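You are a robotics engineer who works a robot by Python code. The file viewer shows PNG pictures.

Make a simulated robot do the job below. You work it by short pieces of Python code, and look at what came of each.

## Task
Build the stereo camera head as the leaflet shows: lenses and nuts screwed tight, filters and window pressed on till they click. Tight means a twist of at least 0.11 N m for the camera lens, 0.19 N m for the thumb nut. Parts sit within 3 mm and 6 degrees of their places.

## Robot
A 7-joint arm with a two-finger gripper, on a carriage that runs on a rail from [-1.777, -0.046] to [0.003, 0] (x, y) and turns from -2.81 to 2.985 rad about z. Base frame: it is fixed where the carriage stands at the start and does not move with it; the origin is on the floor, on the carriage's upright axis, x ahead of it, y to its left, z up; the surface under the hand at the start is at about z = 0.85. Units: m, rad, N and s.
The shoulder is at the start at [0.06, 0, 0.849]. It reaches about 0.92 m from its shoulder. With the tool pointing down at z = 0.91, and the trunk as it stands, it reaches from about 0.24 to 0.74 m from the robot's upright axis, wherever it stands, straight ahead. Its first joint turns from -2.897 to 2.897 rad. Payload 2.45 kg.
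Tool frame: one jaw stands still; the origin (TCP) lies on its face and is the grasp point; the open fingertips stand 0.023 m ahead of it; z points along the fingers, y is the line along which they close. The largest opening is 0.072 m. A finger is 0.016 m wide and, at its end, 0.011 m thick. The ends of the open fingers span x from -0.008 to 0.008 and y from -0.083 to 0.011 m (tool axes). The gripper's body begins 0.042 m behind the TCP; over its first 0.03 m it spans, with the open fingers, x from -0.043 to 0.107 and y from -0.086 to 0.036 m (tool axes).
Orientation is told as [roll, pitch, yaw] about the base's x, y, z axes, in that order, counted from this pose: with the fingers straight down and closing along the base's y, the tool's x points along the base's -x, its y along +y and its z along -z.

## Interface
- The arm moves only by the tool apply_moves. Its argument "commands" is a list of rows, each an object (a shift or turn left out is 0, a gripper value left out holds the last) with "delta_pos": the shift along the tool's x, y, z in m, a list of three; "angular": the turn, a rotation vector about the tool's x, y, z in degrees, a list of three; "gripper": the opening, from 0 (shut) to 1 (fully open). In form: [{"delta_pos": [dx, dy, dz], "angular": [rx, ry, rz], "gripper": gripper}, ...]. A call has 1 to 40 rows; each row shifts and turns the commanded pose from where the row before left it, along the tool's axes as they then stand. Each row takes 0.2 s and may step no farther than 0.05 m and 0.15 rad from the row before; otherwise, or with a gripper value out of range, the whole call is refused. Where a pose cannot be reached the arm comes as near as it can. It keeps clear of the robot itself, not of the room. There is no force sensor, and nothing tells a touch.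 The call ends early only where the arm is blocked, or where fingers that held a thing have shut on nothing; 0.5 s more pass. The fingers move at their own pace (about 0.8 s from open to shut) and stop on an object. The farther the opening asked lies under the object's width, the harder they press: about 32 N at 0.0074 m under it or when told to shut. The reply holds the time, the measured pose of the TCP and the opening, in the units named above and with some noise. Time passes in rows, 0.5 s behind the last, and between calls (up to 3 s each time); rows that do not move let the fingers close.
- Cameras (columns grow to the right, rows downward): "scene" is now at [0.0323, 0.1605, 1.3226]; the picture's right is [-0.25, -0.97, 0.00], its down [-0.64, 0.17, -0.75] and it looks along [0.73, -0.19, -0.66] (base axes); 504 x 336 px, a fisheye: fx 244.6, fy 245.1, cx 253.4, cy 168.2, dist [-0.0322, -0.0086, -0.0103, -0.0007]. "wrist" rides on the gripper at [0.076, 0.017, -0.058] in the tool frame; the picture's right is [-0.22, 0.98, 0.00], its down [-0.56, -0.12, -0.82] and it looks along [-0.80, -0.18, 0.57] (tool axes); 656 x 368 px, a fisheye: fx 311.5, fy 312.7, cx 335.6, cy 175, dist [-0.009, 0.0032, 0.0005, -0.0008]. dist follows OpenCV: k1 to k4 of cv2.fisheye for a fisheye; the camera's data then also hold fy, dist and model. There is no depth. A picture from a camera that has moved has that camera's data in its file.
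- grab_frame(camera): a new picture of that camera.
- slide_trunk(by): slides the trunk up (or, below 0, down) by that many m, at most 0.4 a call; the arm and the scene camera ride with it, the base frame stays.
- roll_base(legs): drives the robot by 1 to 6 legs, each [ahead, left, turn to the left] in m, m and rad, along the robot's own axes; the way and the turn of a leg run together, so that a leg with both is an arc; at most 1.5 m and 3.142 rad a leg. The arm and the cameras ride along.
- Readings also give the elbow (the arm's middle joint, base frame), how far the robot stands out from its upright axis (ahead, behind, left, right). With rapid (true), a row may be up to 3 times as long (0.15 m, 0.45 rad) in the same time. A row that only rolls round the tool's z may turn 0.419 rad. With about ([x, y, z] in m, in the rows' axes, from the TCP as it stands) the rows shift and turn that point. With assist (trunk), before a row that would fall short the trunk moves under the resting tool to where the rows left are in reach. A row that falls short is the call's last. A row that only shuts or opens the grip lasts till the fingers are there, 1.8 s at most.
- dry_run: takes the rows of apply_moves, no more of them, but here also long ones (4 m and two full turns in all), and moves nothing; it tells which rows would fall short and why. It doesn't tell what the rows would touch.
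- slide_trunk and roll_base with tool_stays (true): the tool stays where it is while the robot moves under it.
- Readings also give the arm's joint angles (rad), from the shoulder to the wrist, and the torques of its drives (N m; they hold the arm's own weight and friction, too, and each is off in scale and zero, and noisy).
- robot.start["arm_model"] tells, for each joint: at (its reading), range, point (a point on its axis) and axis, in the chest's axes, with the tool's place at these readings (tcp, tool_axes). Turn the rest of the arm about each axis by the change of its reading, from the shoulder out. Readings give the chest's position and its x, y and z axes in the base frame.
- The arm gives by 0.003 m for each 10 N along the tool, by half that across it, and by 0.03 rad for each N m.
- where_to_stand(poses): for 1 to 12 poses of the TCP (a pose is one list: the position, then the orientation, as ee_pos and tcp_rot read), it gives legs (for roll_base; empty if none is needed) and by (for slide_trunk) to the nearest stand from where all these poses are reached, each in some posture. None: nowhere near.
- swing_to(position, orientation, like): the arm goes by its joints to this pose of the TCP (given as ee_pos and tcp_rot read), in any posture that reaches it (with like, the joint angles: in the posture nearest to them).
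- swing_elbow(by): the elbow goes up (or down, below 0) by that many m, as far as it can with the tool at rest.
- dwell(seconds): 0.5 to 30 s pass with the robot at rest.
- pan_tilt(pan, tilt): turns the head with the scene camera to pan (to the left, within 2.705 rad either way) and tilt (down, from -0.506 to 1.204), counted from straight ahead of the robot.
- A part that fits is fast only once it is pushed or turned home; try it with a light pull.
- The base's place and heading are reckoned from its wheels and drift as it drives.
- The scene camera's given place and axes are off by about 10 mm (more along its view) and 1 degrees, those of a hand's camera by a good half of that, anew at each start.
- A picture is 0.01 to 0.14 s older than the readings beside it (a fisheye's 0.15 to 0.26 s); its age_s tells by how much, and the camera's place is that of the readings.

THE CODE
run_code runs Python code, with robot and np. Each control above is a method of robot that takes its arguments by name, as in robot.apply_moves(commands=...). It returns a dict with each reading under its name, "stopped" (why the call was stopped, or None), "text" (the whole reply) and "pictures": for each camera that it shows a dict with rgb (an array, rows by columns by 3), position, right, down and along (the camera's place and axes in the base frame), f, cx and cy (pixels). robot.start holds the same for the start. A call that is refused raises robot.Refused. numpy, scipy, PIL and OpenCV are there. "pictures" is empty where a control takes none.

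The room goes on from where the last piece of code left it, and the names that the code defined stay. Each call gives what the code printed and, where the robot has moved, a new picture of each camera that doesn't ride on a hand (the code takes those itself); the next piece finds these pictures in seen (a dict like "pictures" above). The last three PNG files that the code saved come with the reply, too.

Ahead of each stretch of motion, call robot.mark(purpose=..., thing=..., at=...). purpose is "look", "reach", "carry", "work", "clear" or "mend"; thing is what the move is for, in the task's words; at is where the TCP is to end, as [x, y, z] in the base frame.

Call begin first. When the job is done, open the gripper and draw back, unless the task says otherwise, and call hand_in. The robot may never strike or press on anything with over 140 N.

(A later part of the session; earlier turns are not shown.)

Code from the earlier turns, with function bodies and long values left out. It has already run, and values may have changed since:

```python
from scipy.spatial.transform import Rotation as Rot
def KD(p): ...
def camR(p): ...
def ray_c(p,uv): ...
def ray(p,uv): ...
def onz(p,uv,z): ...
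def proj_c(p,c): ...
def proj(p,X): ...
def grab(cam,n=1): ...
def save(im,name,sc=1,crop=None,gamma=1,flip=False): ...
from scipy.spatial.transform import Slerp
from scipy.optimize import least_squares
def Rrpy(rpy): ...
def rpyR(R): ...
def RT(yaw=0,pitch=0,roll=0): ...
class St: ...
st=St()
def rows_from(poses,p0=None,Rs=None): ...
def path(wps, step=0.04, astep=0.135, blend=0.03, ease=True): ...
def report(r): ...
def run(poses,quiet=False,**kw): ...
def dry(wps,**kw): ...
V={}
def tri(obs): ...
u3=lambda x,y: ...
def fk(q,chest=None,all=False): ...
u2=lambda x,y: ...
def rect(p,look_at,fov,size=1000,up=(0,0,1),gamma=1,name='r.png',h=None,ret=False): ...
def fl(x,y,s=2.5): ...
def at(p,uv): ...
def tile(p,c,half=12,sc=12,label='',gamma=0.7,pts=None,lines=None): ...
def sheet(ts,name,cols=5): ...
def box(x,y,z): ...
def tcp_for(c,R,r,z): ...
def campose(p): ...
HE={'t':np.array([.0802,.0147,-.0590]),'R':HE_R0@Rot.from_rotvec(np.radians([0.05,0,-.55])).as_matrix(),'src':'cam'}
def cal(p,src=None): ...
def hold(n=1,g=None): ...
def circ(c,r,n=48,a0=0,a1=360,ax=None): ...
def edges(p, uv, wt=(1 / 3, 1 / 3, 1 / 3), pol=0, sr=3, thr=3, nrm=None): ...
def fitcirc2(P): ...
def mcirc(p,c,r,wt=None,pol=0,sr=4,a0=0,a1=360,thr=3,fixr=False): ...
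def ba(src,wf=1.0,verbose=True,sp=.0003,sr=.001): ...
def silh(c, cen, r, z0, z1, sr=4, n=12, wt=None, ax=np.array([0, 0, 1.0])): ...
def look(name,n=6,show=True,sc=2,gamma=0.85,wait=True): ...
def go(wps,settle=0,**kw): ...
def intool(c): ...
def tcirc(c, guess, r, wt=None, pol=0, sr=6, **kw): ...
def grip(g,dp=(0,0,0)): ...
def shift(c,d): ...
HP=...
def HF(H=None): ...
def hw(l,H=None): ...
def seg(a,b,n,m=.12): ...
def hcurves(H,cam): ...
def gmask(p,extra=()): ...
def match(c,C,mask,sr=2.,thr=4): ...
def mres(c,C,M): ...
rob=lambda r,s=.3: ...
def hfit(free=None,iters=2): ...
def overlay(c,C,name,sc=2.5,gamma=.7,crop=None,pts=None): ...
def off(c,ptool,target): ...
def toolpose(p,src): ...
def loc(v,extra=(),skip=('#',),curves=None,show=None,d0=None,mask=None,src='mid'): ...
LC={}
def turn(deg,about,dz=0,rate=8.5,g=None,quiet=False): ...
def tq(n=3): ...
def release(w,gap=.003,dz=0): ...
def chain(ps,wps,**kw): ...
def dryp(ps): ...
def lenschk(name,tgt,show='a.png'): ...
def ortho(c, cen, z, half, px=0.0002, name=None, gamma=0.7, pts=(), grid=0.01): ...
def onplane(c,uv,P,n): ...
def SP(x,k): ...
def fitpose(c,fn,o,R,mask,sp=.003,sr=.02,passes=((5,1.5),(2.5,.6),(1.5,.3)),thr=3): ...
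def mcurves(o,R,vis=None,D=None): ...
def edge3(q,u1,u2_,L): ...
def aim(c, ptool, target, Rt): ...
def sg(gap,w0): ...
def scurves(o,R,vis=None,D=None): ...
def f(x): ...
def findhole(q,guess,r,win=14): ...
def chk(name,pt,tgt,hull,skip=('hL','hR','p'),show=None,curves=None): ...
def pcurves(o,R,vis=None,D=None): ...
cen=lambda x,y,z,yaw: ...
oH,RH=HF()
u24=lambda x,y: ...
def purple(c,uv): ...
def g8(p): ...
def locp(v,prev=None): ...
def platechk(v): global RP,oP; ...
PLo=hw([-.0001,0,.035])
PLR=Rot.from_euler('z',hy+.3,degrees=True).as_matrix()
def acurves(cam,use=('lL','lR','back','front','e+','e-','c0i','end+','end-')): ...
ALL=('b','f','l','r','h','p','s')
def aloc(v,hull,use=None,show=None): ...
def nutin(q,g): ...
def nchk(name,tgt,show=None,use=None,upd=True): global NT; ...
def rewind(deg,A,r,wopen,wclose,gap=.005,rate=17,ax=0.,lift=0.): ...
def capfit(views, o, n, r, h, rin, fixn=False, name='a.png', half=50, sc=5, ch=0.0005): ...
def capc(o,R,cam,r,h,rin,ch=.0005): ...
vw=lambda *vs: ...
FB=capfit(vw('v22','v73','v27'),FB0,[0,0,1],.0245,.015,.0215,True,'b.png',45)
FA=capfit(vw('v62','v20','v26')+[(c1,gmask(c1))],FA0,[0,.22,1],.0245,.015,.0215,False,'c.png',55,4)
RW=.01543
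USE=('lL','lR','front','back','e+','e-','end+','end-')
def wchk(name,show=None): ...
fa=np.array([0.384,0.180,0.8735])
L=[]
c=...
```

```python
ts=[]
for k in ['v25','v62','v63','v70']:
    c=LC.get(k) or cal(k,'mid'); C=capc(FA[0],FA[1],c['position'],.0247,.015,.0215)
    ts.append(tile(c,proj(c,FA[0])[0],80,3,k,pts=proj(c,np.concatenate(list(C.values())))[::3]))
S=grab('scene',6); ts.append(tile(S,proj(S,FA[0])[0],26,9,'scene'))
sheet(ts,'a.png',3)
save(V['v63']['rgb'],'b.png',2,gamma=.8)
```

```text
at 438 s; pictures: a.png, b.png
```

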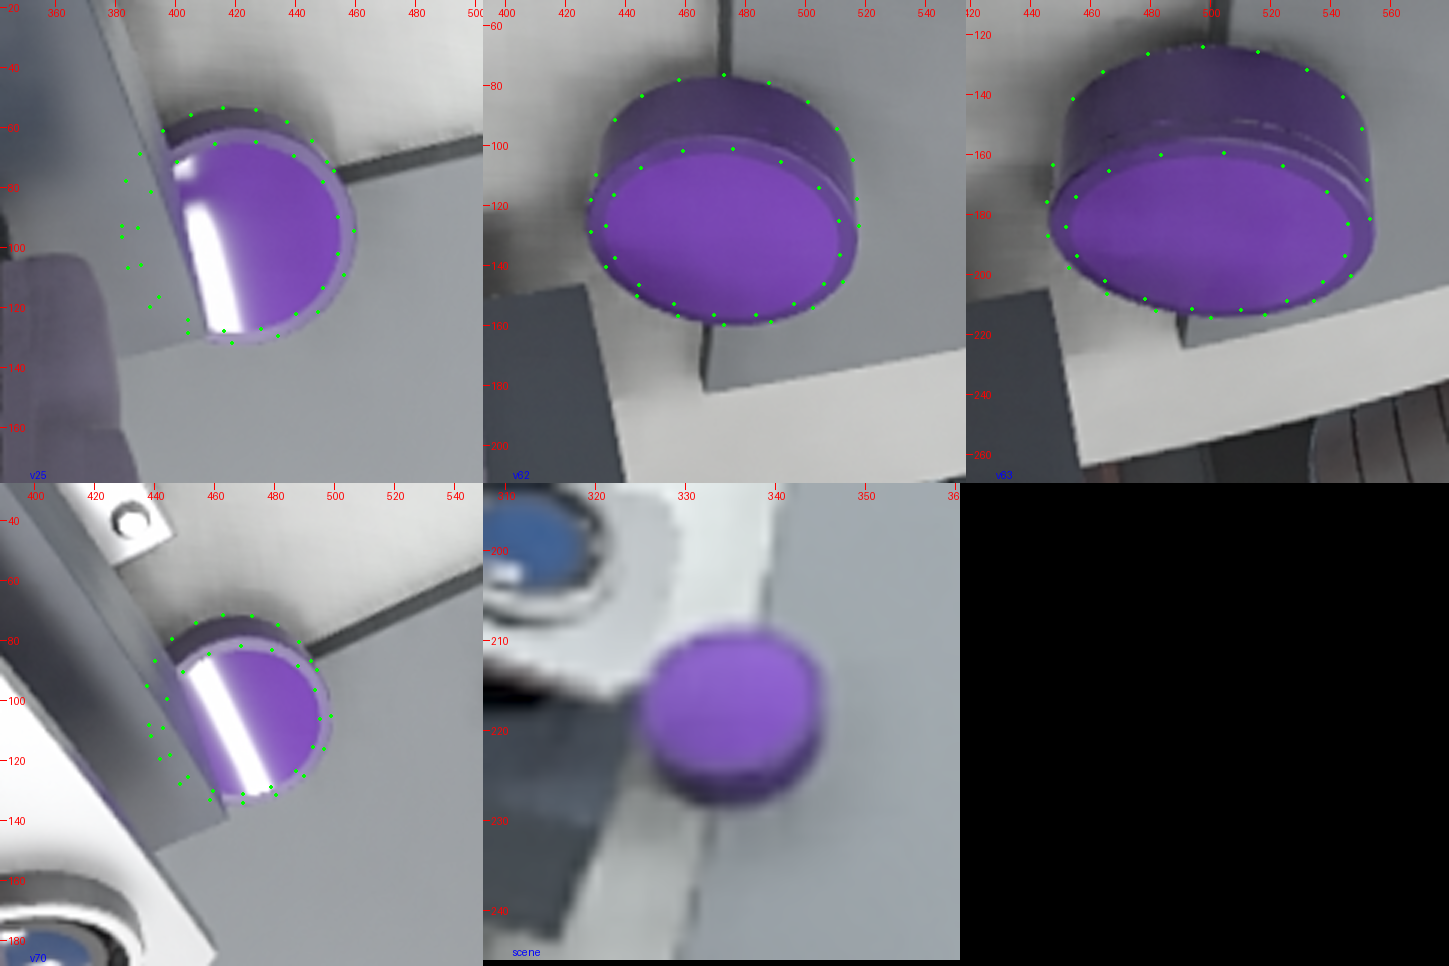

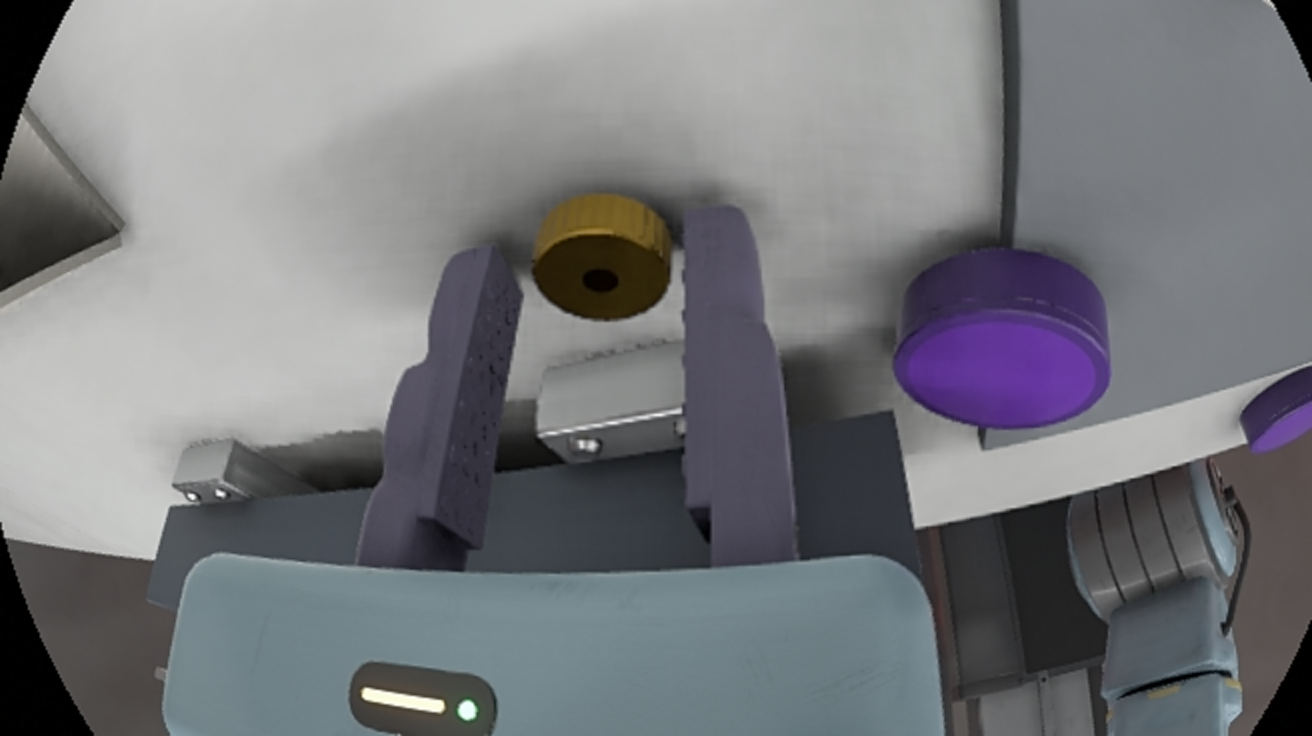

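```python
def boxpts(x0,x1,y0,y1,z0,z1,d=.003):
    g=[np.linspace(a,b,max(2,int(abs(b-a)/d)+2)) for a,b in((x0,x1),(y0,y1),(z0,z1))]
    P=np.stack(np.meshgrid(*g,indexing='ij'),-1); m=np.ones(P.shape[:3],bool); m[1:-1,1:-1,1:-1]=False; return P[m]
def gparts(w):
    return {'ftip':boxpts(-.008,.008,0,.011,0,.023),'mtip':boxpts(-.008,.008,-w-.011,-w,0,.023),
     'ffin':boxpts(-.012,.012,0,.021,-.042,0),'mfin':boxpts(-.012,.012,-w-.021,-w,-.042,0),
     'slim':boxpts(-.02,.02,-.086,.036,-.1,-.042),'box':boxpts(-.043,0,-.03,.03,-.11,-.06),'full':boxpts(-.043,.107,-.086,.036,-.072,-.042,.005)}
def sdbox(L,c,h):
    q=np.abs(L-c)-h; return np.linalg.norm(np.maximum(q,0),axis=1)+np.minimum(q.max(1),0)
def sdcyl(L,c,r,z0,z1):
    q=np.c_[np.hypot(L[:,0]-c[0],L[:,1]-c[1])-r,np.abs(L[:,2]-(z0+z1)/2)-(z1-z0)/2]; return np.linalg.norm(np.maximum(q,0),axis=1)+np.minimum(q.max(1),0)
Cp=np.concatenate(list(pcurves(PLo,PLR).values())); Lp=(Cp-oH)@RH; print('plate local',Lp.min(0),Lp.max(0))
def sdA(P):
    L=(P-oH)@RH
    return np.min([sdbox(L,[0,0,-.035],[.0375,.1602,.035]),sdbox(L,[0,0,.0325],[np.abs(Lp[:,0]).max(),np.abs(Lp[:,1]).max(),.003]),
      sdcyl(L,[0,-HP['h']],.0205,0,.0425),sdcyl(L,[0,HP['h']],.0205,0,.0425),sdcyl(L,[0,HP['s1']],.0135,0,.05),sdcyl(L,[0,HP['s2']],.0135,0,.05),sdcyl(L,[0,HP['pv']],.019,0,.052),
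      sdbox(L,[0,-.105,-.06],[.06,.025,.012])],0)
def sdT(P): return np.minimum(P[:,2]-.85,sdbox(P,[.45,0,.85],[.16,.176,.008]))
def graspA(yaw,rel,ov=.0065,o=None,n=None,r=.0247):
    o=FA[0] if o is None else o; n=FA[1][:,2] if n is None else n
    y=RT(yaw)[:,1].copy(); y[2]=-(y[:2]@n[:2])/n[2]; y/=np.linalg.norm(y); z=-n; x=np.cross(y,z)
    R=np.c_[x,y,z]@Rot.from_euler('y',-rel,degrees=True).as_matrix()
    c=o-n*ov/2
    p=c-R@np.array([0,-r,.023-ov/2])
    return p,R
for yaw in (90,110,125,135,150,160,170):
    for rel in (0,8,15,22,30):
        p,R=graspA(yaw,rel); p=p+R[:,1]*.004; G=gparts(.058)
        print(yaw,rel,'up',(-R[:,2]).round(2),{k:round(sdA(p+X@R.T).min()*1e3,1) for k,X in G.items()},'table',[round(sdT(p+G[k]@R.T).min()*1e3,1) for k in('ftip','mtip','full')])
```

```text
float64(20.3), 'mtip': np.float64(34.0), 'ffin': np.float64(5.9), 'mfin': np.float64(31.9), 'slim': np.float64(-2.8), 'box': np.float64(-16.7), 'full': np.float64(-16.1)} table [np.float64(10.6), np.float64(9.4), np.float64(58.6)]
110 8 up [0.06 0.2  0.98] {'ftip': np.float64(22.5), 'mtip': np.float64(34.5), 'ffin': np.float64(12.8), 'mfin': np.float64(33.6), 'slim': np.float64(-2.2), 'box': np.float64(-6.3), 'full': np.float64(-6.0)} table [np.float64(11.6), np.float64(8.4), np.float64(66.4)]
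110 15 up [0.1  0.09 0.99] {'ftip': np.float64(24.6), 'mtip': np.float64(34.3), 'ffin': np.float64(18.5), 'mfin': np.float64(34.6), 'slim': np.float64(7.3), 'box': np.float64(-2.9), 'full': np.float64(-3.0)} table [np.float64(12.5), np.float64(7.8), np.float64(67.6)]
110 22 up [ 0.15 -0.03  0.99] {'ftip': np.float64(26.2), 'mtip': np.float64(34.2), 'ffin': np.float64(23.1), 'mfin': np.float64(35.7), 'slim': np.float64(16.8), 'box': np.float64(-0.4), 'full': np.float64(-2.9)} table [np.float64(12.3), np.float64(7.4), np.float64(58.2)]
110 30 up [ 0.19 -0.16  0.97] {'ftip': np.float64(25.8), 'mtip': np.float64(34.2), 'ffin': np.float64(25.9), 'mfin': np.float64(37.3), 'slim': np.float64(25.5), 'box': np.float64(7.3), 'full': np.float64(4.6)} table [np.float64(11.2), np.float64(7.2), np.float64(42.3)]
125 0 up [0.01 0.33 0.95] {'ftip': np.float64(27.7), 'mtip': np.float64(26.2), 'ffin': np.float64(14.2), 'mfin': np.float64(22.2), 'slim': np.float64(-2.7), 'box': np.float64(-10.6), 'full': np.float64(-10.6)} table [np.float64(13.1), np.float64(7.1), np.float64(56.2)]
125 8 up [0.09 0.22 0.97] {'ftip': np.float64(29.6), 'mtip': np.float64(27.9), 'ffin': np.float64(20.2), 'mfin': np.float64(25.2), 'slim': np.float64(1.7), 'box': np.float64(-2.9), 'full': np.float64(-2.7)} table [np.float64(14.1), np.float64(8.1), np.float64(63.6)]
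125 15 up [0.16 0.12 0.98] {'ftip': np.float64(31.4), 'mtip': np.float64(27.8), 'ffin': np.float64(25.1), 'mfin': np.float64(27.9), 'slim': np.float64(11.8), 'box': np.float64(-2.9), 'full': np.float64(-1.8)} table [np.float64(15.0), np.float64(9.1), np.float64(61.4)]
125 22 up [0.23 0.02 0.97] {'ftip': np.float64(33.4), 'mtip': np.float64(27.7), 'ffin': np.float64(29.7), 'mfin': np.float64(30.7), 'slim': np.float64(19.3), 'box': np.float64(1.1), 'full': np.float64(-0.4)} table [np.float64(14.2), np.float64(8.2), np.float64(48.4)]
125 30 up [ 0.31 -0.1   0.95] {'ftip': np.float64(33.3), 'mtip': np.float64(27.8), 'ffin': np.float64(32.4), 'mfin': np.float64(32.8), 'slim': np.float64(26.8), 'box': np.float64(12.0), 'full': np.float64(7.7)} table [np.float64(13.2), np.float64(7.2), np.float64(32.4)]
135 0 up [0.01 0.33 0.95] {'ftip': np.float64(32.2), 'mtip': np.float64(19.5), 'ffin': np.float64(19.4), 'mfin': np.float64(14.7), 'slim': np.float64(-2.7), 'box': np.float64(-8.4), 'full': np.float64(-7.7)} table [np.float64(14.6), np.float64(5.8), np.float64(55.5)]
135 8 up [0.11 0.23 0.97] {'ftip': np.float64(33.8), 'mtip': np.float64(21.9), 'ffin': np.float64(24.5), 'mfin': np.float64(17.6), 'slim': np.float64(4.3), 'box': np.float64(-2.9), 'full': np.float64(-3.0)} table [np.float64(15.6), np.float64(6.8), np.float64(62.5)]
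135 15 up [0.2  0.15 0.97] {'ftip': np.float64(35.3), 'mtip': np.float64(23.2), 'ffin': np.float64(28.8), 'mfin': np.float64(20.4), 'slim': np.float64(13.6), 'box': np.float64(-2.8), 'full': np.float64(-1.5)} table [np.float64(16.0), np.float64(7.2), np.float64(54.5)]
135 22 up [0.28 0.06 0.96] {'ftip': np.float64(37.0), 'mtip': np.float64(23.2), 'ffin': np.float64(32.8), 'mfin': np.float64(23.2), 'slim': np.float64(19.6), 'box': np.float64(2.7), 'full': np.float64(1.6)} table [np.float64(15.1), np.float64(6.3), np.float64(41.2)]
135 30 up [ 0.37 -0.04  0.93] {'ftip': np.float64(37.9), 'mtip': np.float64(23.3), 'ffin': np.float64(36.1), 'mfin': np.float64(26.4), 'slim': np.float64(27.2), 'box': np.float64(14.8), 'full': np.float64(10.3)} table [np.float64(14.1), np.float64(5.3), np.float64(25.2)]
150 0 up [0.01 0.33 0.95] {'ftip': np.float64(37.9), 'mtip': np.float64(12.6), 'ffin': np.float64(26.3), 'mfin': np.float64(2.3), 'slim': np.float64(-2.2), 'box': np.float64(-7.0), 'full': np.float64(-8.2)} table [np.float64(16.5), np.float64(4.4), np.float64(55.8)]
150 8 up [0.13 0.26 0.96] {'ftip': np.float64(39.0), 'mtip': np.float64(14.0), 'ffin': np.float64(29.9), 'mfin': np.float64(5.4), 'slim': np.float64(7.5), 'box': np.float64(-3.0), 'full': np.float64(-2.6)} table [np.float64(17.6), np.float64(5.5), np.float64(57.9)]
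150 15 up [0.24 0.2  0.95] {'ftip': np.float64(40.0), 'mtip': np.float64(15.3), 'ffin': np.float64(33.0), 'mfin': np.float64(8.1), 'slim': np.float64(13.6), 'box': np.float64(-2.3), 'full': np.float64(-1.9)} table [np.float64(16.9), np.float64(4.8), np.float64(44.1)]
150 22 up [0.34 0.13 0.93] {'ftip': np.float64(41.2), 'mtip': np.float64(15.9), 'ffin': np.float64(36.0), 'mfin': np.float64(10.9), 'slim': np.float64(19.7), 'box': np.float64(5.7), 'full': np.float64(3.5)} table [np.float64(16.0), np.float64(3.9), np.float64(30.0)]
150 30 up [0.45 0.06 0.89] {'ftip': np.float64(42.7), 'mtip': np.float64(15.9), 'ffin': np.float64(39.7), 'mfin': np.float64(14.1), 'slim': np.float64(27.2), 'box': np.float64(18.2), 'full': np.float64(12.7)} table [np.float64(15.1), np.float64(3.0), np.float64(14.0)]
160 0 up [0.01 0.33 0.95] {'ftip': np.float64(41.0), 'mtip': np.float64(11.0), 'ffin': np.float64(30.1), 'mfin': np.float64(0.6), 'slim': np.float64(-1.6), 'box': np.float64(-4.8), 'full': np.float64(-11.3)} table [np.float64(17.5), np.float64(4.0), np.float64(56.8)]
160 8 up [0.14 0.28 0.95] {'ftip': np.float64(41.7), 'mtip': np.float64(11.0), 'ffin': np.float64(32.7), 'mfin': np.float64(2.4), 'slim': np.float64(7.1), 'box': np.float64(-2.7), 'full': np.float64(-3.8)} table [np.float64(18.0), np.float64(4.5), np.float64(57.4)]
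160 15 up [0.25 0.23 0.94] {'ftip': np.float64(42.4), 'mtip': np.float64(10.8), 'ffin': np.float64(34.9), 'mfin': np.float64(3.6), 'slim': np.float64(13.3), 'box': np.float64(-2.0), 'full': np.float64(-1.7)} table [np.float64(17.1), np.float64(3.6), np.float64(43.4)]
160 22 up [0.36 0.19 0.91] {'ftip': np.float64(43.2), 'mtip': np.float64(10.8), 'ffin': np.float64(37.5), 'mfin': np.float64(4.7), 'slim': np.float64(19.3), 'box': np.float64(7.3), 'full': np.float64(4.7)} table [np.float64(16.3), np.float64(2.8), np.float64(28.6)]
160 30 up [0.48 0.13 0.87] {'ftip': np.float64(44.3), 'mtip': np.float64(10.9), 'ffin': np.float64(41.0), 'mfin': np.float64(6.6), 'slim': np.float64(26.8), 'box': np.float64(19.8), 'full': np.float64(13.7)} table [np.float64(15.5), np.float64(1.9), np.float64(11.4)]
170 0 up [0.01 0.33 0.95] {'ftip': np.float64(43.5), 'mtip': np.float64(6.3), 'ffin': np.float64(33.3), 'mfin': np.float64(0.7), 'slim': np.float64(-3.0), 'box': np.float64(-3.0), 'full': np.float64(-11.3)} table [np.float64(18.3), np.float64(4.0), np.float64(58.4)]
170 8 up [0.15 0.3  0.94] {'ftip': np.float64(43.7), 'mtip': np.float64(6.0), 'ffin': np.float64(34.7), 'mfin': np.float64(1.9), 'slim': np.float64(4.4), 'box': np.float64(-2.6), 'full': np.float64(-6.2)} table [np.float64(17.9), np.float64(3.6), np.float64(50.7)]
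170 15 up [0.27 0.27 0.92] {'ftip': np.float64(44.0), 'mtip': np.float64(5.8), 'ffin': np.float64(36.4), 'mfin': np.float64(2.5), 'slim': np.float64(11.7), 'box': np.float64(-1.8), 'full': np.float64(-2.0)} table [np.float64(17.1), np.float64(2.8), np.float64(37.4)]
170 22 up [0.38 0.24 0.89] {'ftip': np.float64(44.6), 'mtip': np.float64(5.7), 'ffin': np.float64(38.8), 'mfin': np.float64(2.8), 'slim': np.float64(18.6), 'box': np.float64(8.5), 'full': np.float64(4.2)} table [np.float64(16.3), np.float64(2.0), np.float64(23.5)]
170 30 up [0.5  0.2  0.84] {'ftip': np.float64(45.5), 'mtip': np.float64(5.8), 'ffin': np.float64(42.1), 'mfin': np.float64(3.1), 'slim': np.float64(26.2), 'box': np.float64(21.0), 'full': np.float64(14.0)} table [np.float64(15.5), np.float64(1.2), np.float64(7.3)]
at 438 s; pictures: none, as the robot has not moved
```

```python
print('RW',RW)
def clr(p,R,w):
    G=gparts(w); return {k:float(round(sdA(p+X@R.T).min()*1e3,1)) for k,X in G.items()},[float(round(sdT(p+G[k]@R.T).min()*1e3,1)) for k in('ftip','mtip','full')]
for yaw,rel in ((115,30),(120,28),(120,30),(125,28),(130,27),(135,26),(135,28),(140,26)):
    p,R=graspA(yaw,rel,.008); print(yaw,rel,(-R[:,2]).round(2),*clr(p+R[:,1]*.003,R,.057))
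pA,RA=graspA(130,28,.008); pre=pA+RA[:,1]*.004-RA[:,2]*.05
ps=[(np.array([0.3330,0.4064,0.9845]),st.R.copy(),None)]
sv=st.p; st.p=ps[0][0]; ps=release(.047,.004); st.p=sv
up=ps[-1][0]+[0,0,.04]
wps=[(up,None,None),(np.array([0.385,0.19,1.015]),Slerp([0,1],Rot.from_matrix([st.R,RA]))(.8).as_matrix(),.058/.072),(pre,RA,None)]
PS=chain(ps,wps,step=.04,astep=.14,blend=.03)
dryp(PS)
w=.047
for p,R,g in PS:
    if g: w=g*.072
    a,b=clr(p,R,w); print(p.round(3),np.degrees(rpyR(R)).round(0),g,min(a.values()),min(b))
```

```text
RW 0.01543
115 30 [ 0.23 -0.14  0.96] {'ftip': 28.1, 'mtip': 32.0, 'ffin': 27.9, 'mfin': 35.7, 'slim': 25.2, 'box': 8.3, 'full': 6.4} [10.3, 7.9, 37.6]
120 28 [ 0.25 -0.09  0.96] {'ftip': 30.7, 'mtip': 29.8, 'ffin': 29.4, 'mfin': 33.7, 'slim': 23.7, 'box': 6.8, 'full': 4.9} [11.2, 7.0, 38.3]
120 30 [ 0.27 -0.12  0.96] {'ftip': 30.6, 'mtip': 29.8, 'ffin': 30.0, 'mfin': 34.1, 'slim': 25.6, 'box': 9.9, 'full': 7.2} [11.0, 6.8, 34.3]
125 28 [ 0.29 -0.07  0.95] {'ftip': 33.0, 'mtip': 27.5, 'ffin': 31.4, 'mfin': 32.1, 'slim': 24.0, 'box': 8.4, 'full': 6.1} [11.8, 6.0, 34.9]
130 27 [ 0.31 -0.03  0.95] {'ftip': 35.4, 'mtip': 25.3, 'ffin': 33.1, 'mfin': 28.6, 'slim': 23.3, 'box': 8.3, 'full': 6.0} [12.4, 5.1, 33.3]
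135 26 [0.33 0.01 0.94] {'ftip': 37.6, 'mtip': 22.9, 'ffin': 34.6, 'mfin': 24.3, 'slim': 22.5, 'box': 8.0, 'full': 5.9} [13.0, 4.3, 31.6]
135 28 [ 0.35 -0.02  0.94] {'ftip': 37.5, 'mtip': 22.9, 'ffin': 35.1, 'mfin': 25.1, 'slim': 24.5, 'box': 11.1, 'full': 8.2} [12.7, 4.1, 27.6]
140 26 [0.35 0.04 0.93] {'ftip': 39.0, 'mtip': 20.5, 'ffin': 35.6, 'mfin': 20.2, 'slim': 22.6, 'box': 9.3, 'full': 7.3} [13.3, 3.5, 27.9]
21 every row is in reach
[0.333 0.408 0.984] [0. 0. 1.] 0.6527777777777778 1.5 111.5
[0.333 0.41  0.984] [0. 0. 1.] None 3.5 111.5
[0.333 0.41  1.006] [0. 0. 1.] None 11.8 132.9
[0.336 0.398 1.022] [1. 0. 5.] None 27.1 148.0
[0.339 0.385 1.023] [ 2.  0. 13.] None 28.7 148.1
[0.343 0.368 1.023] [ 4.  0. 21.] None 28.0 146.1
[0.347 0.351 1.022] [ 5.  0. 28.] None 28.5 144.0
[0.351 0.335 1.021] [ 6. -0. 36.] None 32.9 142.0
[0.355 0.318 1.021] [ 8. -1. 44.] 0.7169784259111184 28.2 139.3
[0.359 0.301 1.02 ] [ 9. -1. 51.] None 27.5 137.2
[0.363 0.284 1.019] [10. -2. 59.] None 29.2 135.2
[0.367 0.267 1.018] [11. -3. 66.] None 33.1 133.3
[0.371 0.251 1.018] [12. -4. 74.] None 33.6 131.6
[0.375 0.234 1.017] [13. -5. 82.] None 33.8 130.1
[0.379 0.217 1.016] [13. -7. 89.] 0.8055555555555557 36.0 124.8
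[0.382 0.202 1.013] [14. -8. 97.] None 36.7 119.4
[0.384 0.188 1.003] [ 14.  -9. 105.] None 30.1 108.9
[0.385 0.176 0.984] [ 14. -11. 112.] None 23.5 89.4
[0.385 0.167 0.962] [ 14. -12. 120.] None 32.4 67.7
[0.385 0.161 0.948] [ 13. -13. 124.] None 36.2 54.8
[0.385 0.158 0.941] [ 13. -14. 127.] None 38.1 48.4
at 438 s; pictures: scene
```

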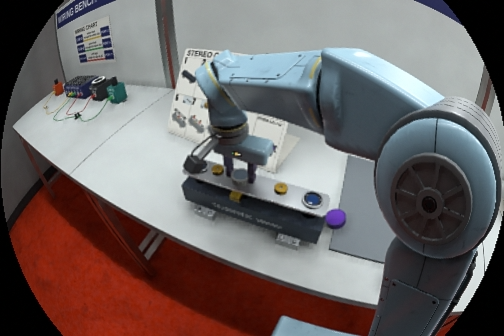

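```python
YA,REL=125,29
pA,RA=graspA(YA,REL,.008); pre=pA+RA[:,1]*.004-RA[:,2]*.045
RP=RT(YA)@Rot.from_euler('y',-REL,degrees=True).as_matrix(); CR=hw([0,-HP['h'],.0425]); CL=hw([0,HP['h'],.0425])
ft=RA.T@(FA[0]-pA); pP=CR+[0,0,.009]-RP@ft; print(ft,pP,clr(pP,RP,.049))
chk=[(st.p+[0,0,.04],st.R,None),(np.array([.385,.19,1.015]),RT(95),None),(pre,RA,None),(pA,RA,None),(pA-RA[:,2]*.11,RA,None),(pP+[0,0,.03],RP,None),(pP-[0,0,.01],RP,None)]
t=robot.dry_run(commands=rows_from(chk))['text']; print(t)
assert 'every row' in t
p0=np.array([0.3330,0.4064,0.9845]); y=st.R[:,1]
ps=[(p0+y*.002,st.R.copy(),.047/.072),(p0+y*.004,st.R.copy(),None),(p0+y*.004+[0,0,.012],st.R.copy(),None),(p0+y*.004+[0,0,.03],st.R.copy(),None)]
robot.mark(purpose="clear",thing="window",at=[float(v) for v in ps[-1][0]])
run(ps)
c=look('v93')
```

```text
[-0.0019 -0.0247  0.0155] [0.3215 0.2159 0.9837] ({'ftip': 4.2, 'mtip': 3.8, 'ffin': 19.3, 'mfin': 19.1, 'slim': 55.4, 'box': 76.2, 'full': 50.5}, [108.3, 109.7, 110.6])
every row is in reach
t 439.6 pos [0.3306 0.4115 1.015 ] rpy [ 0.   -0.06  1.43] w 0.047 | err mm [-2.3  1.1  0.5] deg [ 0.   -0.06  0.13] stop None
   q [-0.862, 0.33, 0.173, 1.44, -0.553, 1.646, 0.52] tau [-0.38, -23.68, 0.65, -11.63, 0.02, 0.06, 0.1]
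v93 ee-cmd [-2.3  1.1  0.6] cam-cmd [-0.8  0.8  0.9] rot [-0.05 -0.07  0.02] w 0.047 tau [-0.21, -24.57, 0.31, -11.68, -0.06, 0.06, 0.11]
at 440 s; pictures: scene, v93.png
```

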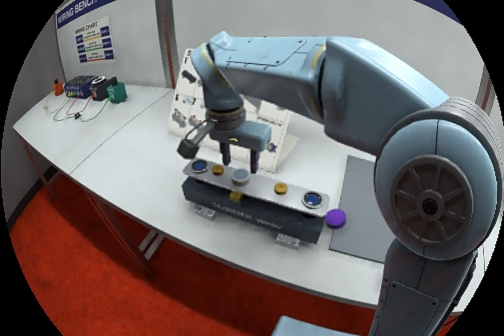

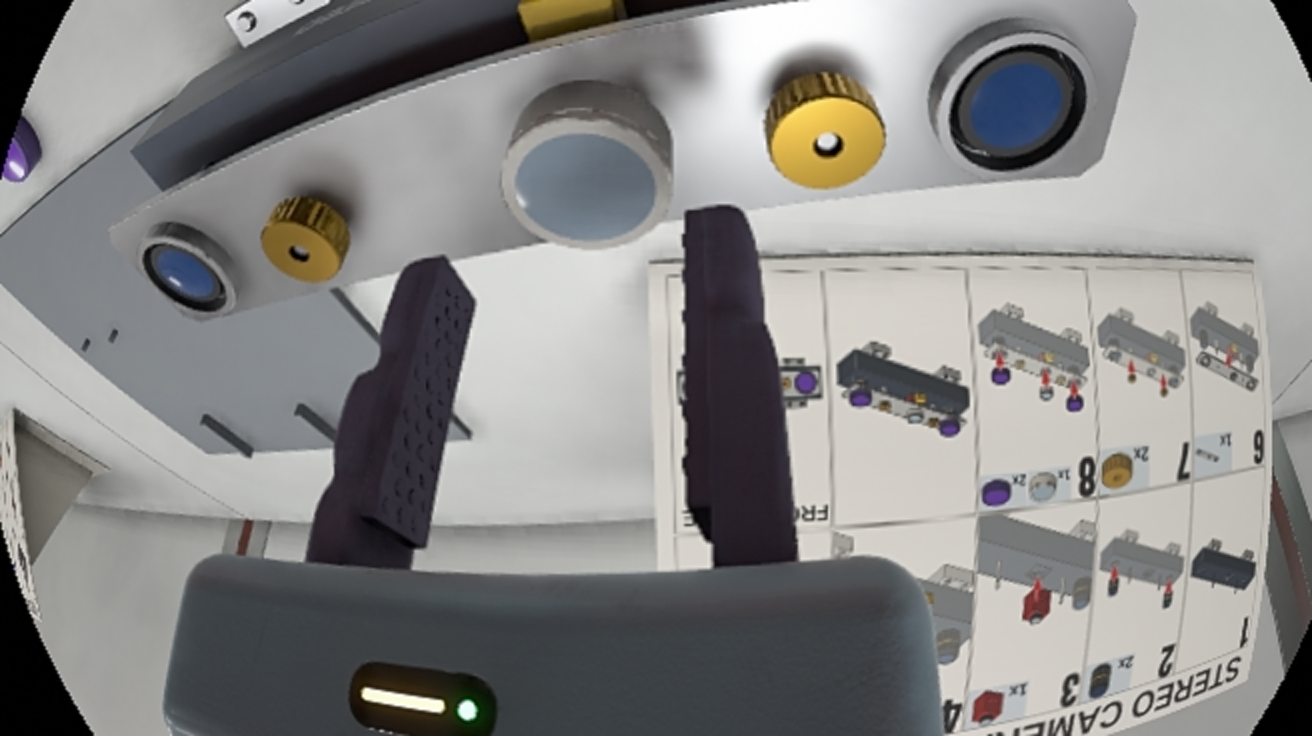

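```python
wps=[(np.array([0.385,0.19,1.018]),Slerp([0,1],Rot.from_matrix([st.R,RA]))(.8).as_matrix(),.058/.072),(pre,RA,None)]
PS=path(wps,step=.04,astep=.142,blend=.03)
print(min(min(clr(p,R,.058)[0].values()) for p,R,g in PS),len(PS))
robot.mark(purpose="reach",thing="filter",at=[float(v) for v in pA])
run(PS)
c=look('v94',show=False); c=cal('v94','mid')
C=capc(FA[0],FA[1],c['position'],.0247,.015,.0215); C.update(acurves(c['position'],USE))
overlay(c,C,'v94.png',2)
```

```text
20.0 17
t 444.0 pos [0.378  0.1567 0.9378] rpy [ 12.32 -13.69 122.21] w 0.0577 | err mm [-2.1 -0.6  1.4] deg [-0.03  0.31  0.14] stop None
   q [-0.175, 0.164, 0.213, 1.955, -0.283, 1.529, -2.283] tau [-0.33, -17.39, 0.48, -11.1, 0.23, 0.13, 0.11]
v94 ee-cmd [-1.9 -0.7  1.1] cam-cmd [-1.8  0.8  0.9] rot [-0.04  0.22  0.04] w 0.0577 tau [-0.24, -17.45, 0.42, -10.9, 0.21, 0.24, 0.13]
at 444 s; pictures: scene, v94.png
```

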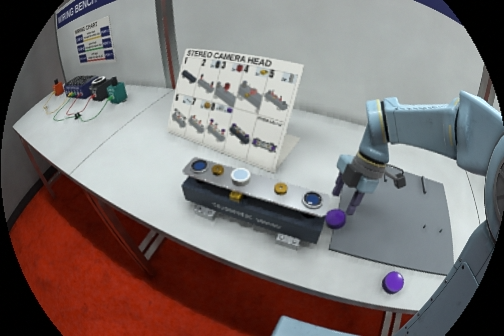

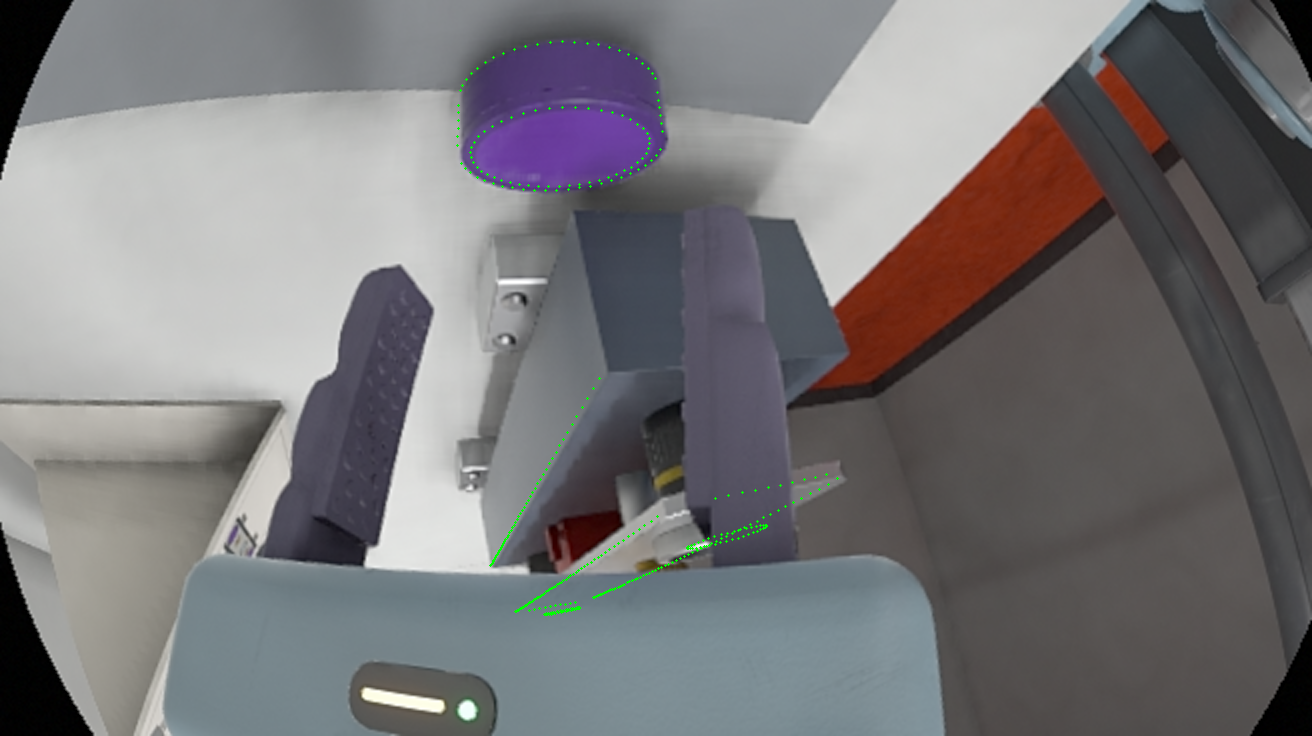

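```python
def filc(o,R,cam,r1,r2,h,rin,h1=.003):
    v=(cam-o)@R; a=np.degrees(np.arctan2(v[1],v[0])); hw_=np.degrees(np.arccos(min(r2/np.hypot(v[0],v[1]),.99))); z=R[:,2]
    C={'in':circ(o,rin,48,ax=R),'far':circ(o-z*.0003,r1,24,a+hw_+12,a+348-hw_,ax=R),'bot':circ(o-z*h,r2,24,a-hw_+8,a+hw_-8,ax=R)}
    for k,sg in (('s+',1),('s-',-1)):
        b=np.radians(a+sg*hw_); C[k]=o+r2*(np.cos(b)*R[:,0]+np.sin(b)*R[:,1])-np.linspace(.006,h-.002,5)[:,None]*z
    return C
views=[(cal(k,'mid'),gmask(V[k])) for k in('v94','v63','v62')]
fr=lambda x:Rot.from_rotvec([x[3],x[4],0]).as_matrix()
x=np.r_[FA[0],Rot.from_matrix(FA[1]).as_rotvec()[:2],.0245,.024,.015,.0215,np.zeros(6)]; x0=x.copy()
def vs(x): return [views[0]]+[(shift(c,np.r_[x[9+3*i:12+3*i],0,0,0]),m) for i,(c,m) in enumerate(views[1:])]
cur=lambda x,c:filc(x[:3],fr(x),c['position'],*x[5:9])
for c,m in views: match(c,{},m)
for sr,s_ in ((5,1.5),(3,.8),(1.5,.3)):
    Ms=[match(c,cur(x,c),m,sr,2) for c,m in vs(x)]
    s=least_squares(lambda x:np.concatenate([rob(mres(c,cur(x,c),M),s_) for (c,m),M in zip(vs(x),Ms)]+[(x-x0)[5:9]/.002,x[9:]/.0007]),x,x_scale=1e-3); x=s.x
print(x[:3],fr(x)[:,2],x[5:]*1e3,[np.median(np.abs(mres(c,cur(x,c),M))).round(2) for (c,m),M in zip(vs(x),Ms)])
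sheet([tile(c,proj(c,x[:3]-fr(x)[:,2]*.005)[0],62,5,pts=proj(c,np.concatenate(list(cur(x,c).values())))[::2]) for c,m in vs(x)[:2]],'a.png',2)
FA2=(x[:3].copy(),fr(x),x[5:9].copy())
print('lowest',circ(x[:3]-fr(x)[:,2]*x[7],x[6],ax=fr(x))[:,2].min())
```

```text
[0.3832 0.1798 0.8735] [-0.0044  0.3177  0.9482] [25.1139 24.8457 15.291  24.8804 -0.3725  0.559   0.3262  0.0773 -0.3641  0.6907] [np.float64(0.22), np.float64(0.21), np.float64(0.15)]
lowest 0.8510907914460912
at 444 s; pictures: a.png
```

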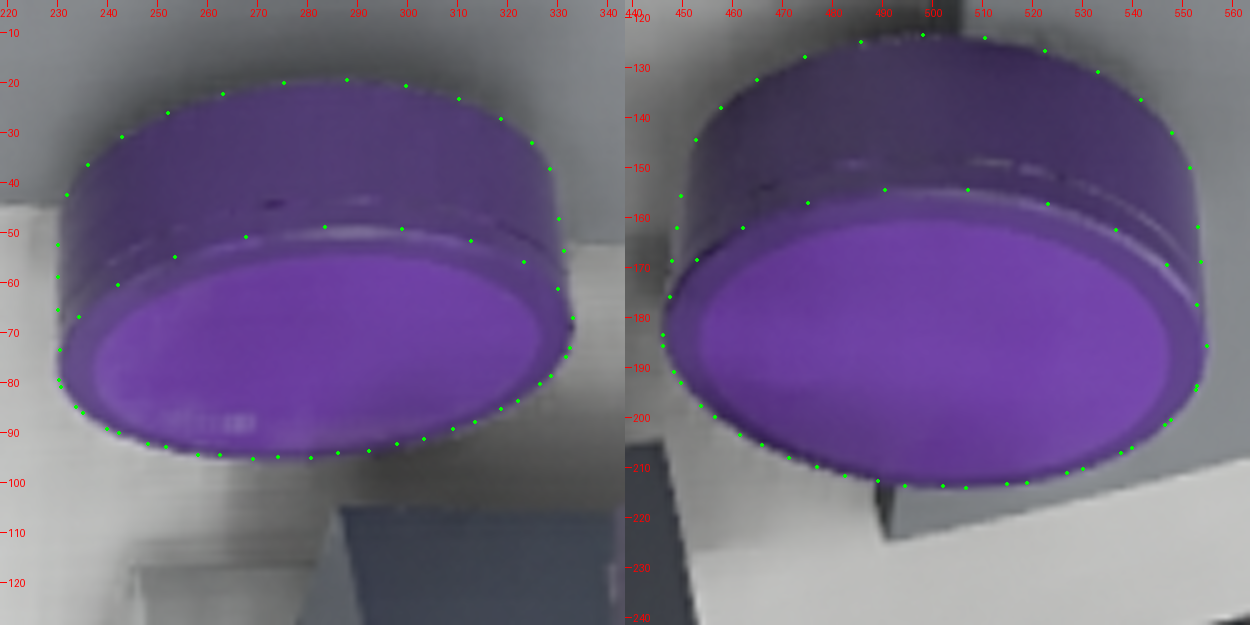

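```python
RF=.0249
pA,RA=graspA(YA,REL,.008,FA2[0],FA2[1][:,2],RF); tgt=pA+RA[:,1]*.003
print(clr(tgt,RA,.058))
c=cal('v94','mid'); pn,Rn=aim(c,[0,0,0],tgt,RA); pn=tgt+(pn-tgt)*.7; print((pn-tgt)*1e3)
go([(pn,Rn,None)],step=.02)
look('v95',show=False); c=cal('v95','mid')
C=filc(FA2[0],FA2[1],c['position'],.0251,.0248,.0153,.0217); C.update(acurves(c['position'],('back',)))
overlay(c,C,'v95.png',2)
print((c['e']-tgt)*1e3, clr(c['e'],c['T'],.058))
S=grab('scene',6); save(S['rgb'],'s.png',6,crop=(280,130,420,260),gamma=.8)
```

```text
({'ftip': 33.3, 'mtip': 27.5, 'ffin': 32.2, 'mfin': 31.9, 'slim': 24.5, 'box': 9.3, 'full': 7.2}, [11.2, 6.4, 34.1])
[ 1.3024 -0.0451 -0.7151]
t 445.6 pos [0.3675 0.1606 0.893 ] rpy [ 11.   -13.46 122.33] w 0.0577 | err mm [ 0.  -0.4  0.7] deg [-0.11  0.21 -0.03] stop None
   q [-0.187, 0.188, 0.22, 2.075, -0.195, 1.318, -2.217] tau [0.23, -17.74, 0.37, -10.09, 0.28, 0.24, 0.04]
v95 ee-cmd [ 0.  -0.5  0.9] cam-cmd [-1.1  1.   0.5] rot [-0.08  0.19  0.01] w 0.0577 tau [-0.39, -17.9, 0.48, -10.34, 0.18, 0.19, 0.04]
[0.762  0.1775 0.0178] ({'ftip': 33.2, 'mtip': 28.3, 'ffin': 32.1, 'mfin': 32.7, 'slim': 24.9, 'box': 9.6, 'full': 7.3}, [11.2, 6.4, 34.3])
at 446 s; pictures: scene, v95.png, s.png
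```

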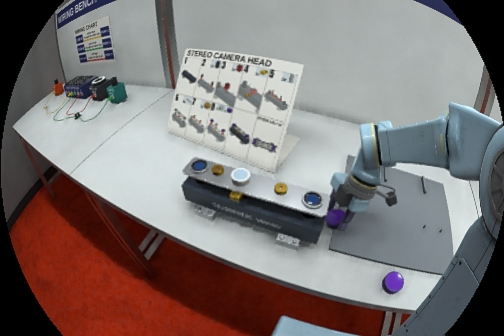

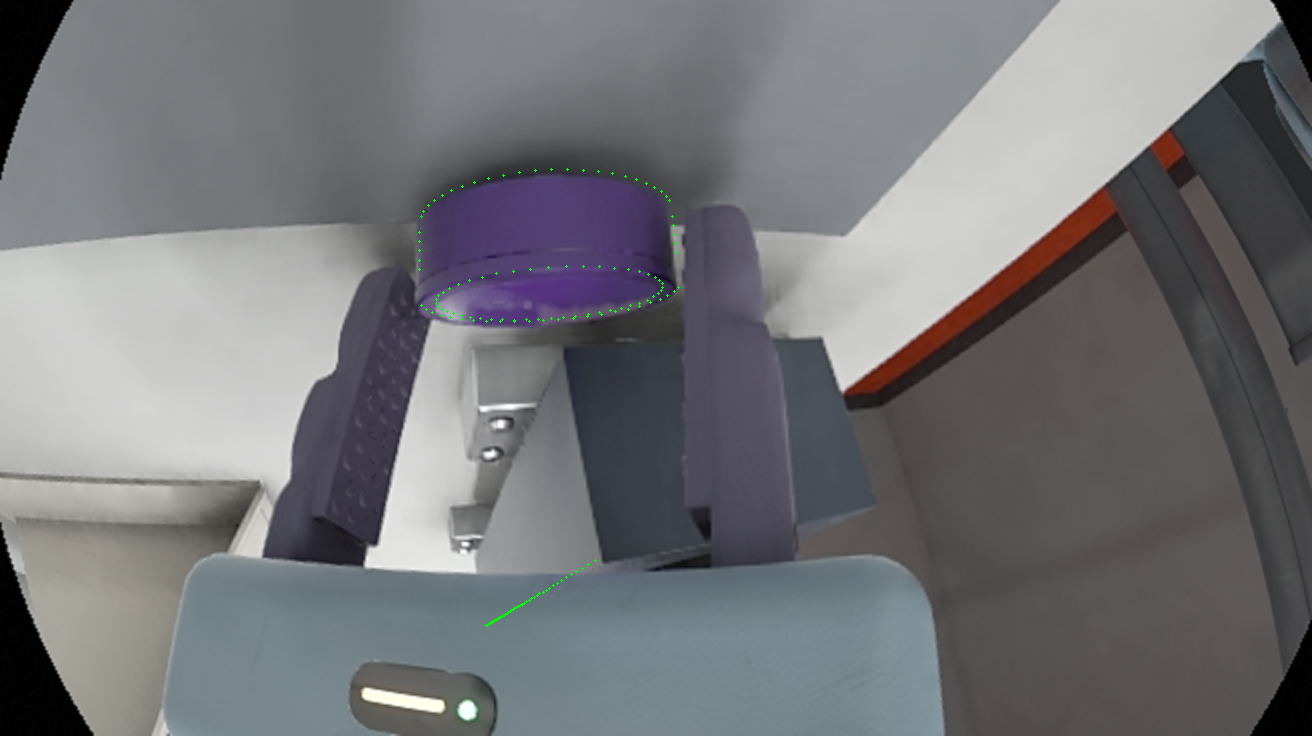

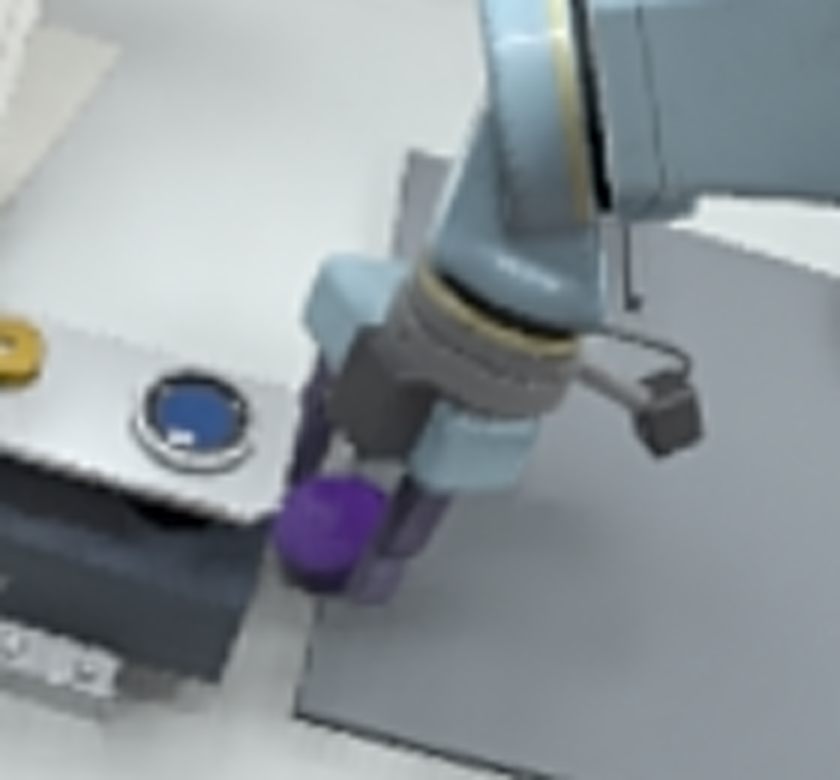

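```python
FD=[.0251,.0248,.0153,.0217]
m=gmask(V['v95']); fn=lambda o,R:filc(o,R,c['position'],*FD)
fn2=lambda o,R:{k:v for k,v in fn(o,R).items() if k!='in'}
o,R=fitpose(c,fn2,FA2[0],FA2[1],m,.002,.01)
ot=c['T'].T@(o-c['e']); print('in tool',ot*1e3,c['T'].T@R[:,2])
gap=-ot[1]-RF; print('gap',gap)
assert .001<gap<.005
grip(0,(0,-(gap-.0004),0))
look('v96',show=False); c=cal('v96','mid'); m=gmask(V['v96'])
o,R=fitpose(c,fn2,o,R,m,.002,.03); ot=c['T'].T@(o-c['e']); print('in tool',ot*1e3,c['T'].T@R[:,2])
overlay(c,fn(o,R),'v96.png',5,crop=(150,50,410,200))
```

```text
fit: d [0.54 0.54 0.81] [ 0.4  -0.61  0.21] n 34 50 med 0.23 sd [0.08 0.17 0.14] [0.13 0.23 0.55]
in tool [ -2.5649 -27.7716  14.8514] [-0.485   0.0132 -0.8744]
gap 0.002871553796129994
t 447.0 pos [0.3694 0.162  0.8909] rpy [ 11.   -13.46 122.33] w 0.0489 | err mm [-0.1 -0.4 -0.9] deg [-0.11  0.21 -0.03] stop None
   q [-0.19, 0.195, 0.222, 2.068, -0.195, 1.318, -2.211] tau [-0.23, -18.54, 0.34, -9.91, 0.17, 0.25, 0.02]
v96 ee-cmd [-0.1 -0.6 -0.9] cam-cmd [-0.8  2.3 -0.2] rot [-0.03  0.16 -0.01] w 0.0489 tau [-0.39, -17.86, 0.92, -10.63, 0.2, 0.2, 0.13]
 fit: d [-0.15 -0.21 -0.54] [ 0.23 -0.1   0.04] n 26 37 med 0.22 sd [0.08 0.25 0.2 ] [0.19 0.56 1.64]
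in tool [ -2.198  -24.474   14.1529] [-0.4835  0.0163 -0.8752]
at 448 s; pictures: scene, v96.png
```

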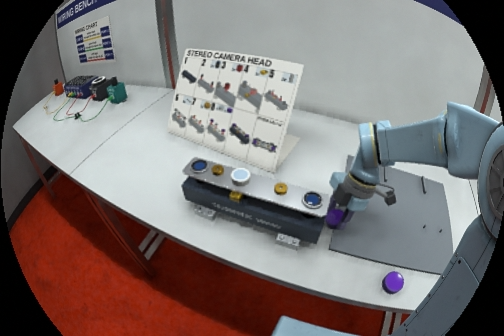

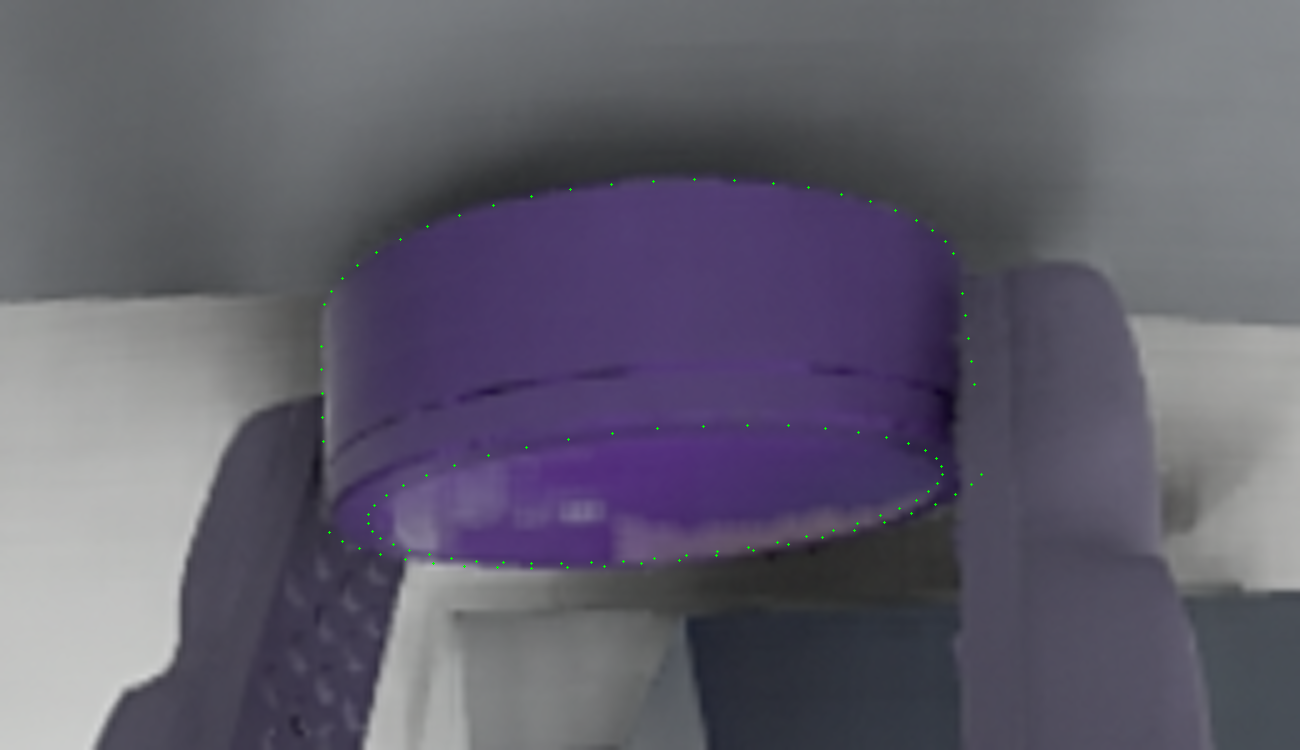

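```python
st.ft=ot.copy(); st.fR=c['T'].T@R
def level(T,nt):
    n=T@nt; ax=np.cross(n,[0,0,1.]); return Rot.from_rotvec(ax/np.linalg.norm(ax)*np.arccos(n[2])).as_matrix()@T
def fpts(): return np.r_[circ(st.ft,.0251,48,ax=st.fR),circ(st.ft-st.fR[:,2]*.0153,.0251,48,ax=st.fR)]
RP2=level(RP,st.fR[:,2]); hov=CR+[0,0,.0153+.014]-RP2@st.ft
a=st.p-st.R[:,2]*.05+[0,-.002,0]
wps=[(a,None,None),(np.array([a[0]-.008,a[1]+.002,1.018]),Slerp([0,1],Rot.from_matrix([st.R,RP2]))(.5).as_matrix(),None),(hov+[0,0,.012],RP2,None),(hov,None,None)]
PS=path(wps,step=.026,blend=.028)
for p,R_,g in PS: print(p.round(3),min(clr(p,R_,.049)[0].values()),round(sdA(p+fpts()@R_.T).min()*1e3,1))
dryp(PS)
```

```text
[0.373 0.161 0.904] 9.0 5.1
[0.379 0.158 0.927] 24.8 10.5
[0.382 0.156 0.95 ] 37.2 14.2
[0.38  0.157 0.972] 38.9 17.6
[0.378 0.157 0.995] 42.7 18.0
[0.371 0.163 1.011] 47.5 24.1
[0.359 0.176 1.017] 45.6 26.6
[0.343 0.193 1.016] 37.5 24.3
[0.33  0.208 1.015] 29.4 25.0
[0.322 0.216 1.01 ] 23.6 21.5
[0.322 0.217 1.003] 16.8 14.7
11 every row is in reach
at 448 s; pictures: scene
```

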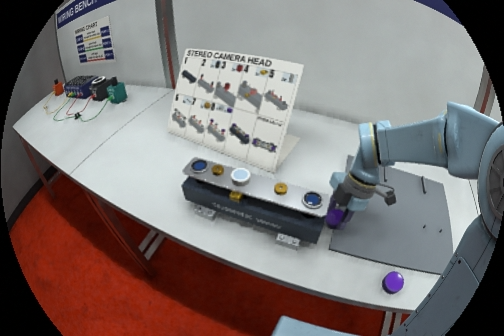

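```python
robot.mark(purpose="carry",thing="filter",at=[float(v) for v in hov-[0,0,.02]])
run(PS)
def fchk(name,target,use,show=None,new=True):
    if new: look(name,show=False)
    hull=np.r_[circ(st.ft+st.fR[:,2]*.001,.0265,48,ax=st.fR),circ(st.ft-st.fR[:,2]*.0165,.0265,48,ax=st.fR)]
    c0=cal(name,'mid'); q=intool(c0); m=gmask(V[name])
    f=lambda o,R:{k:v for k,v in filc(o,R,HE['t'],*FD).items() if k!='in' or st.usein}
    o,R=fitpose(q,f,st.ft,st.fR,m,.001,.02,passes=((2.5,.6),(1.5,.3))); st.ft,st.fR=o,R
    cam=c0['position']; C=acurves(cam,use); H=hcurves(HP,cam); C.update({k:H[k] for k in use if k in H and k not in C})
    for k,X in st.extra.items():
        if k in use: C[k]=X
    c=loc(name,[hull],skip=ALL,curves=C)
    n=c['T']@R[:,2]; st.d=c['e']+c['T']@(o-R[:,2]*FD[2])-target
    print(' in tool',(o*1e3).round(2),R[:,2],' bottom-target',(st.d*1e3).round(2),'tilt',np.degrees(n[:2]).round(2))
    if show:
        C.update({'f'+k:c['e']+X@c['T'].T for k,X in f(o,R).items()}); C['col']=circ(target,.0205,60); overlay(c,C,show,2)
    return c
st.usein=False; st.extra={}
print(list(hcurves(HP,np.array([.4,.15,1.0])).keys()),list(pcurves(PLo,PLR).keys()))
c=fchk('v97',CR,('lR','back','e+','e-','end-'),'v97.png')
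```

```text
t 450.2 pos [0.3196 0.2163 1.0041] rpy [  1.26 -29.11 124.56] w 0.0489 | err mm [-2.  -0.2  1. ] deg [0.06 0.25 0.17] stop None
   q [-0.162, -0.01, 0.269, 1.991, 0.052, 1.571, -2.386] tau [0.59, -12.8, -0.53, -11.02, 0.46, 0.27, -0.03]
['back', 'front', 'left', 'right', 'hL', 'hR', 'pf', 'pl', 'pr', 'pb1', 'pb2', 'pn', 's1+', 's1-', 's2+', 's2-'] ['e+', 'e-', 'end+', 'end-', 'h1', 'h2', 'c0', 'c0i', 'c+', 'c+i', 'c-', 'c-i']
v97 ee-cmd [-2.2 -0.7  0.8] cam-cmd [-1.7  0.1  1.5] rot [0.02 0.23 0.22] w 0.0489 tau [-0.14, -11.86, 0.01, -11.9, 0.56, 0.29, 0.03]
 fit: d [-0.07  0.14  0.05] [-0.33 -0.77  0.17] n 28 36 med 0.18 sd [0.21 0.14 0.26] [0.57 0.18 1.01]
 loc: corr [ 0.76 -1.33 -1.13] [-0.02 -0.01 -0.03] n 68 83 med 0.18 sd [0.06 0.13 0.08] | true-cmd [-1.19 -1.65 -0.  ]
 in tool [ -2.27 -24.33  14.2 ] [-0.4716  0.0098 -0.8817]  bottom-target [-1.73 -1.5  13.95] tilt [ 0.97 -0.43]
at 451 s; pictures: scene, v97.png
```

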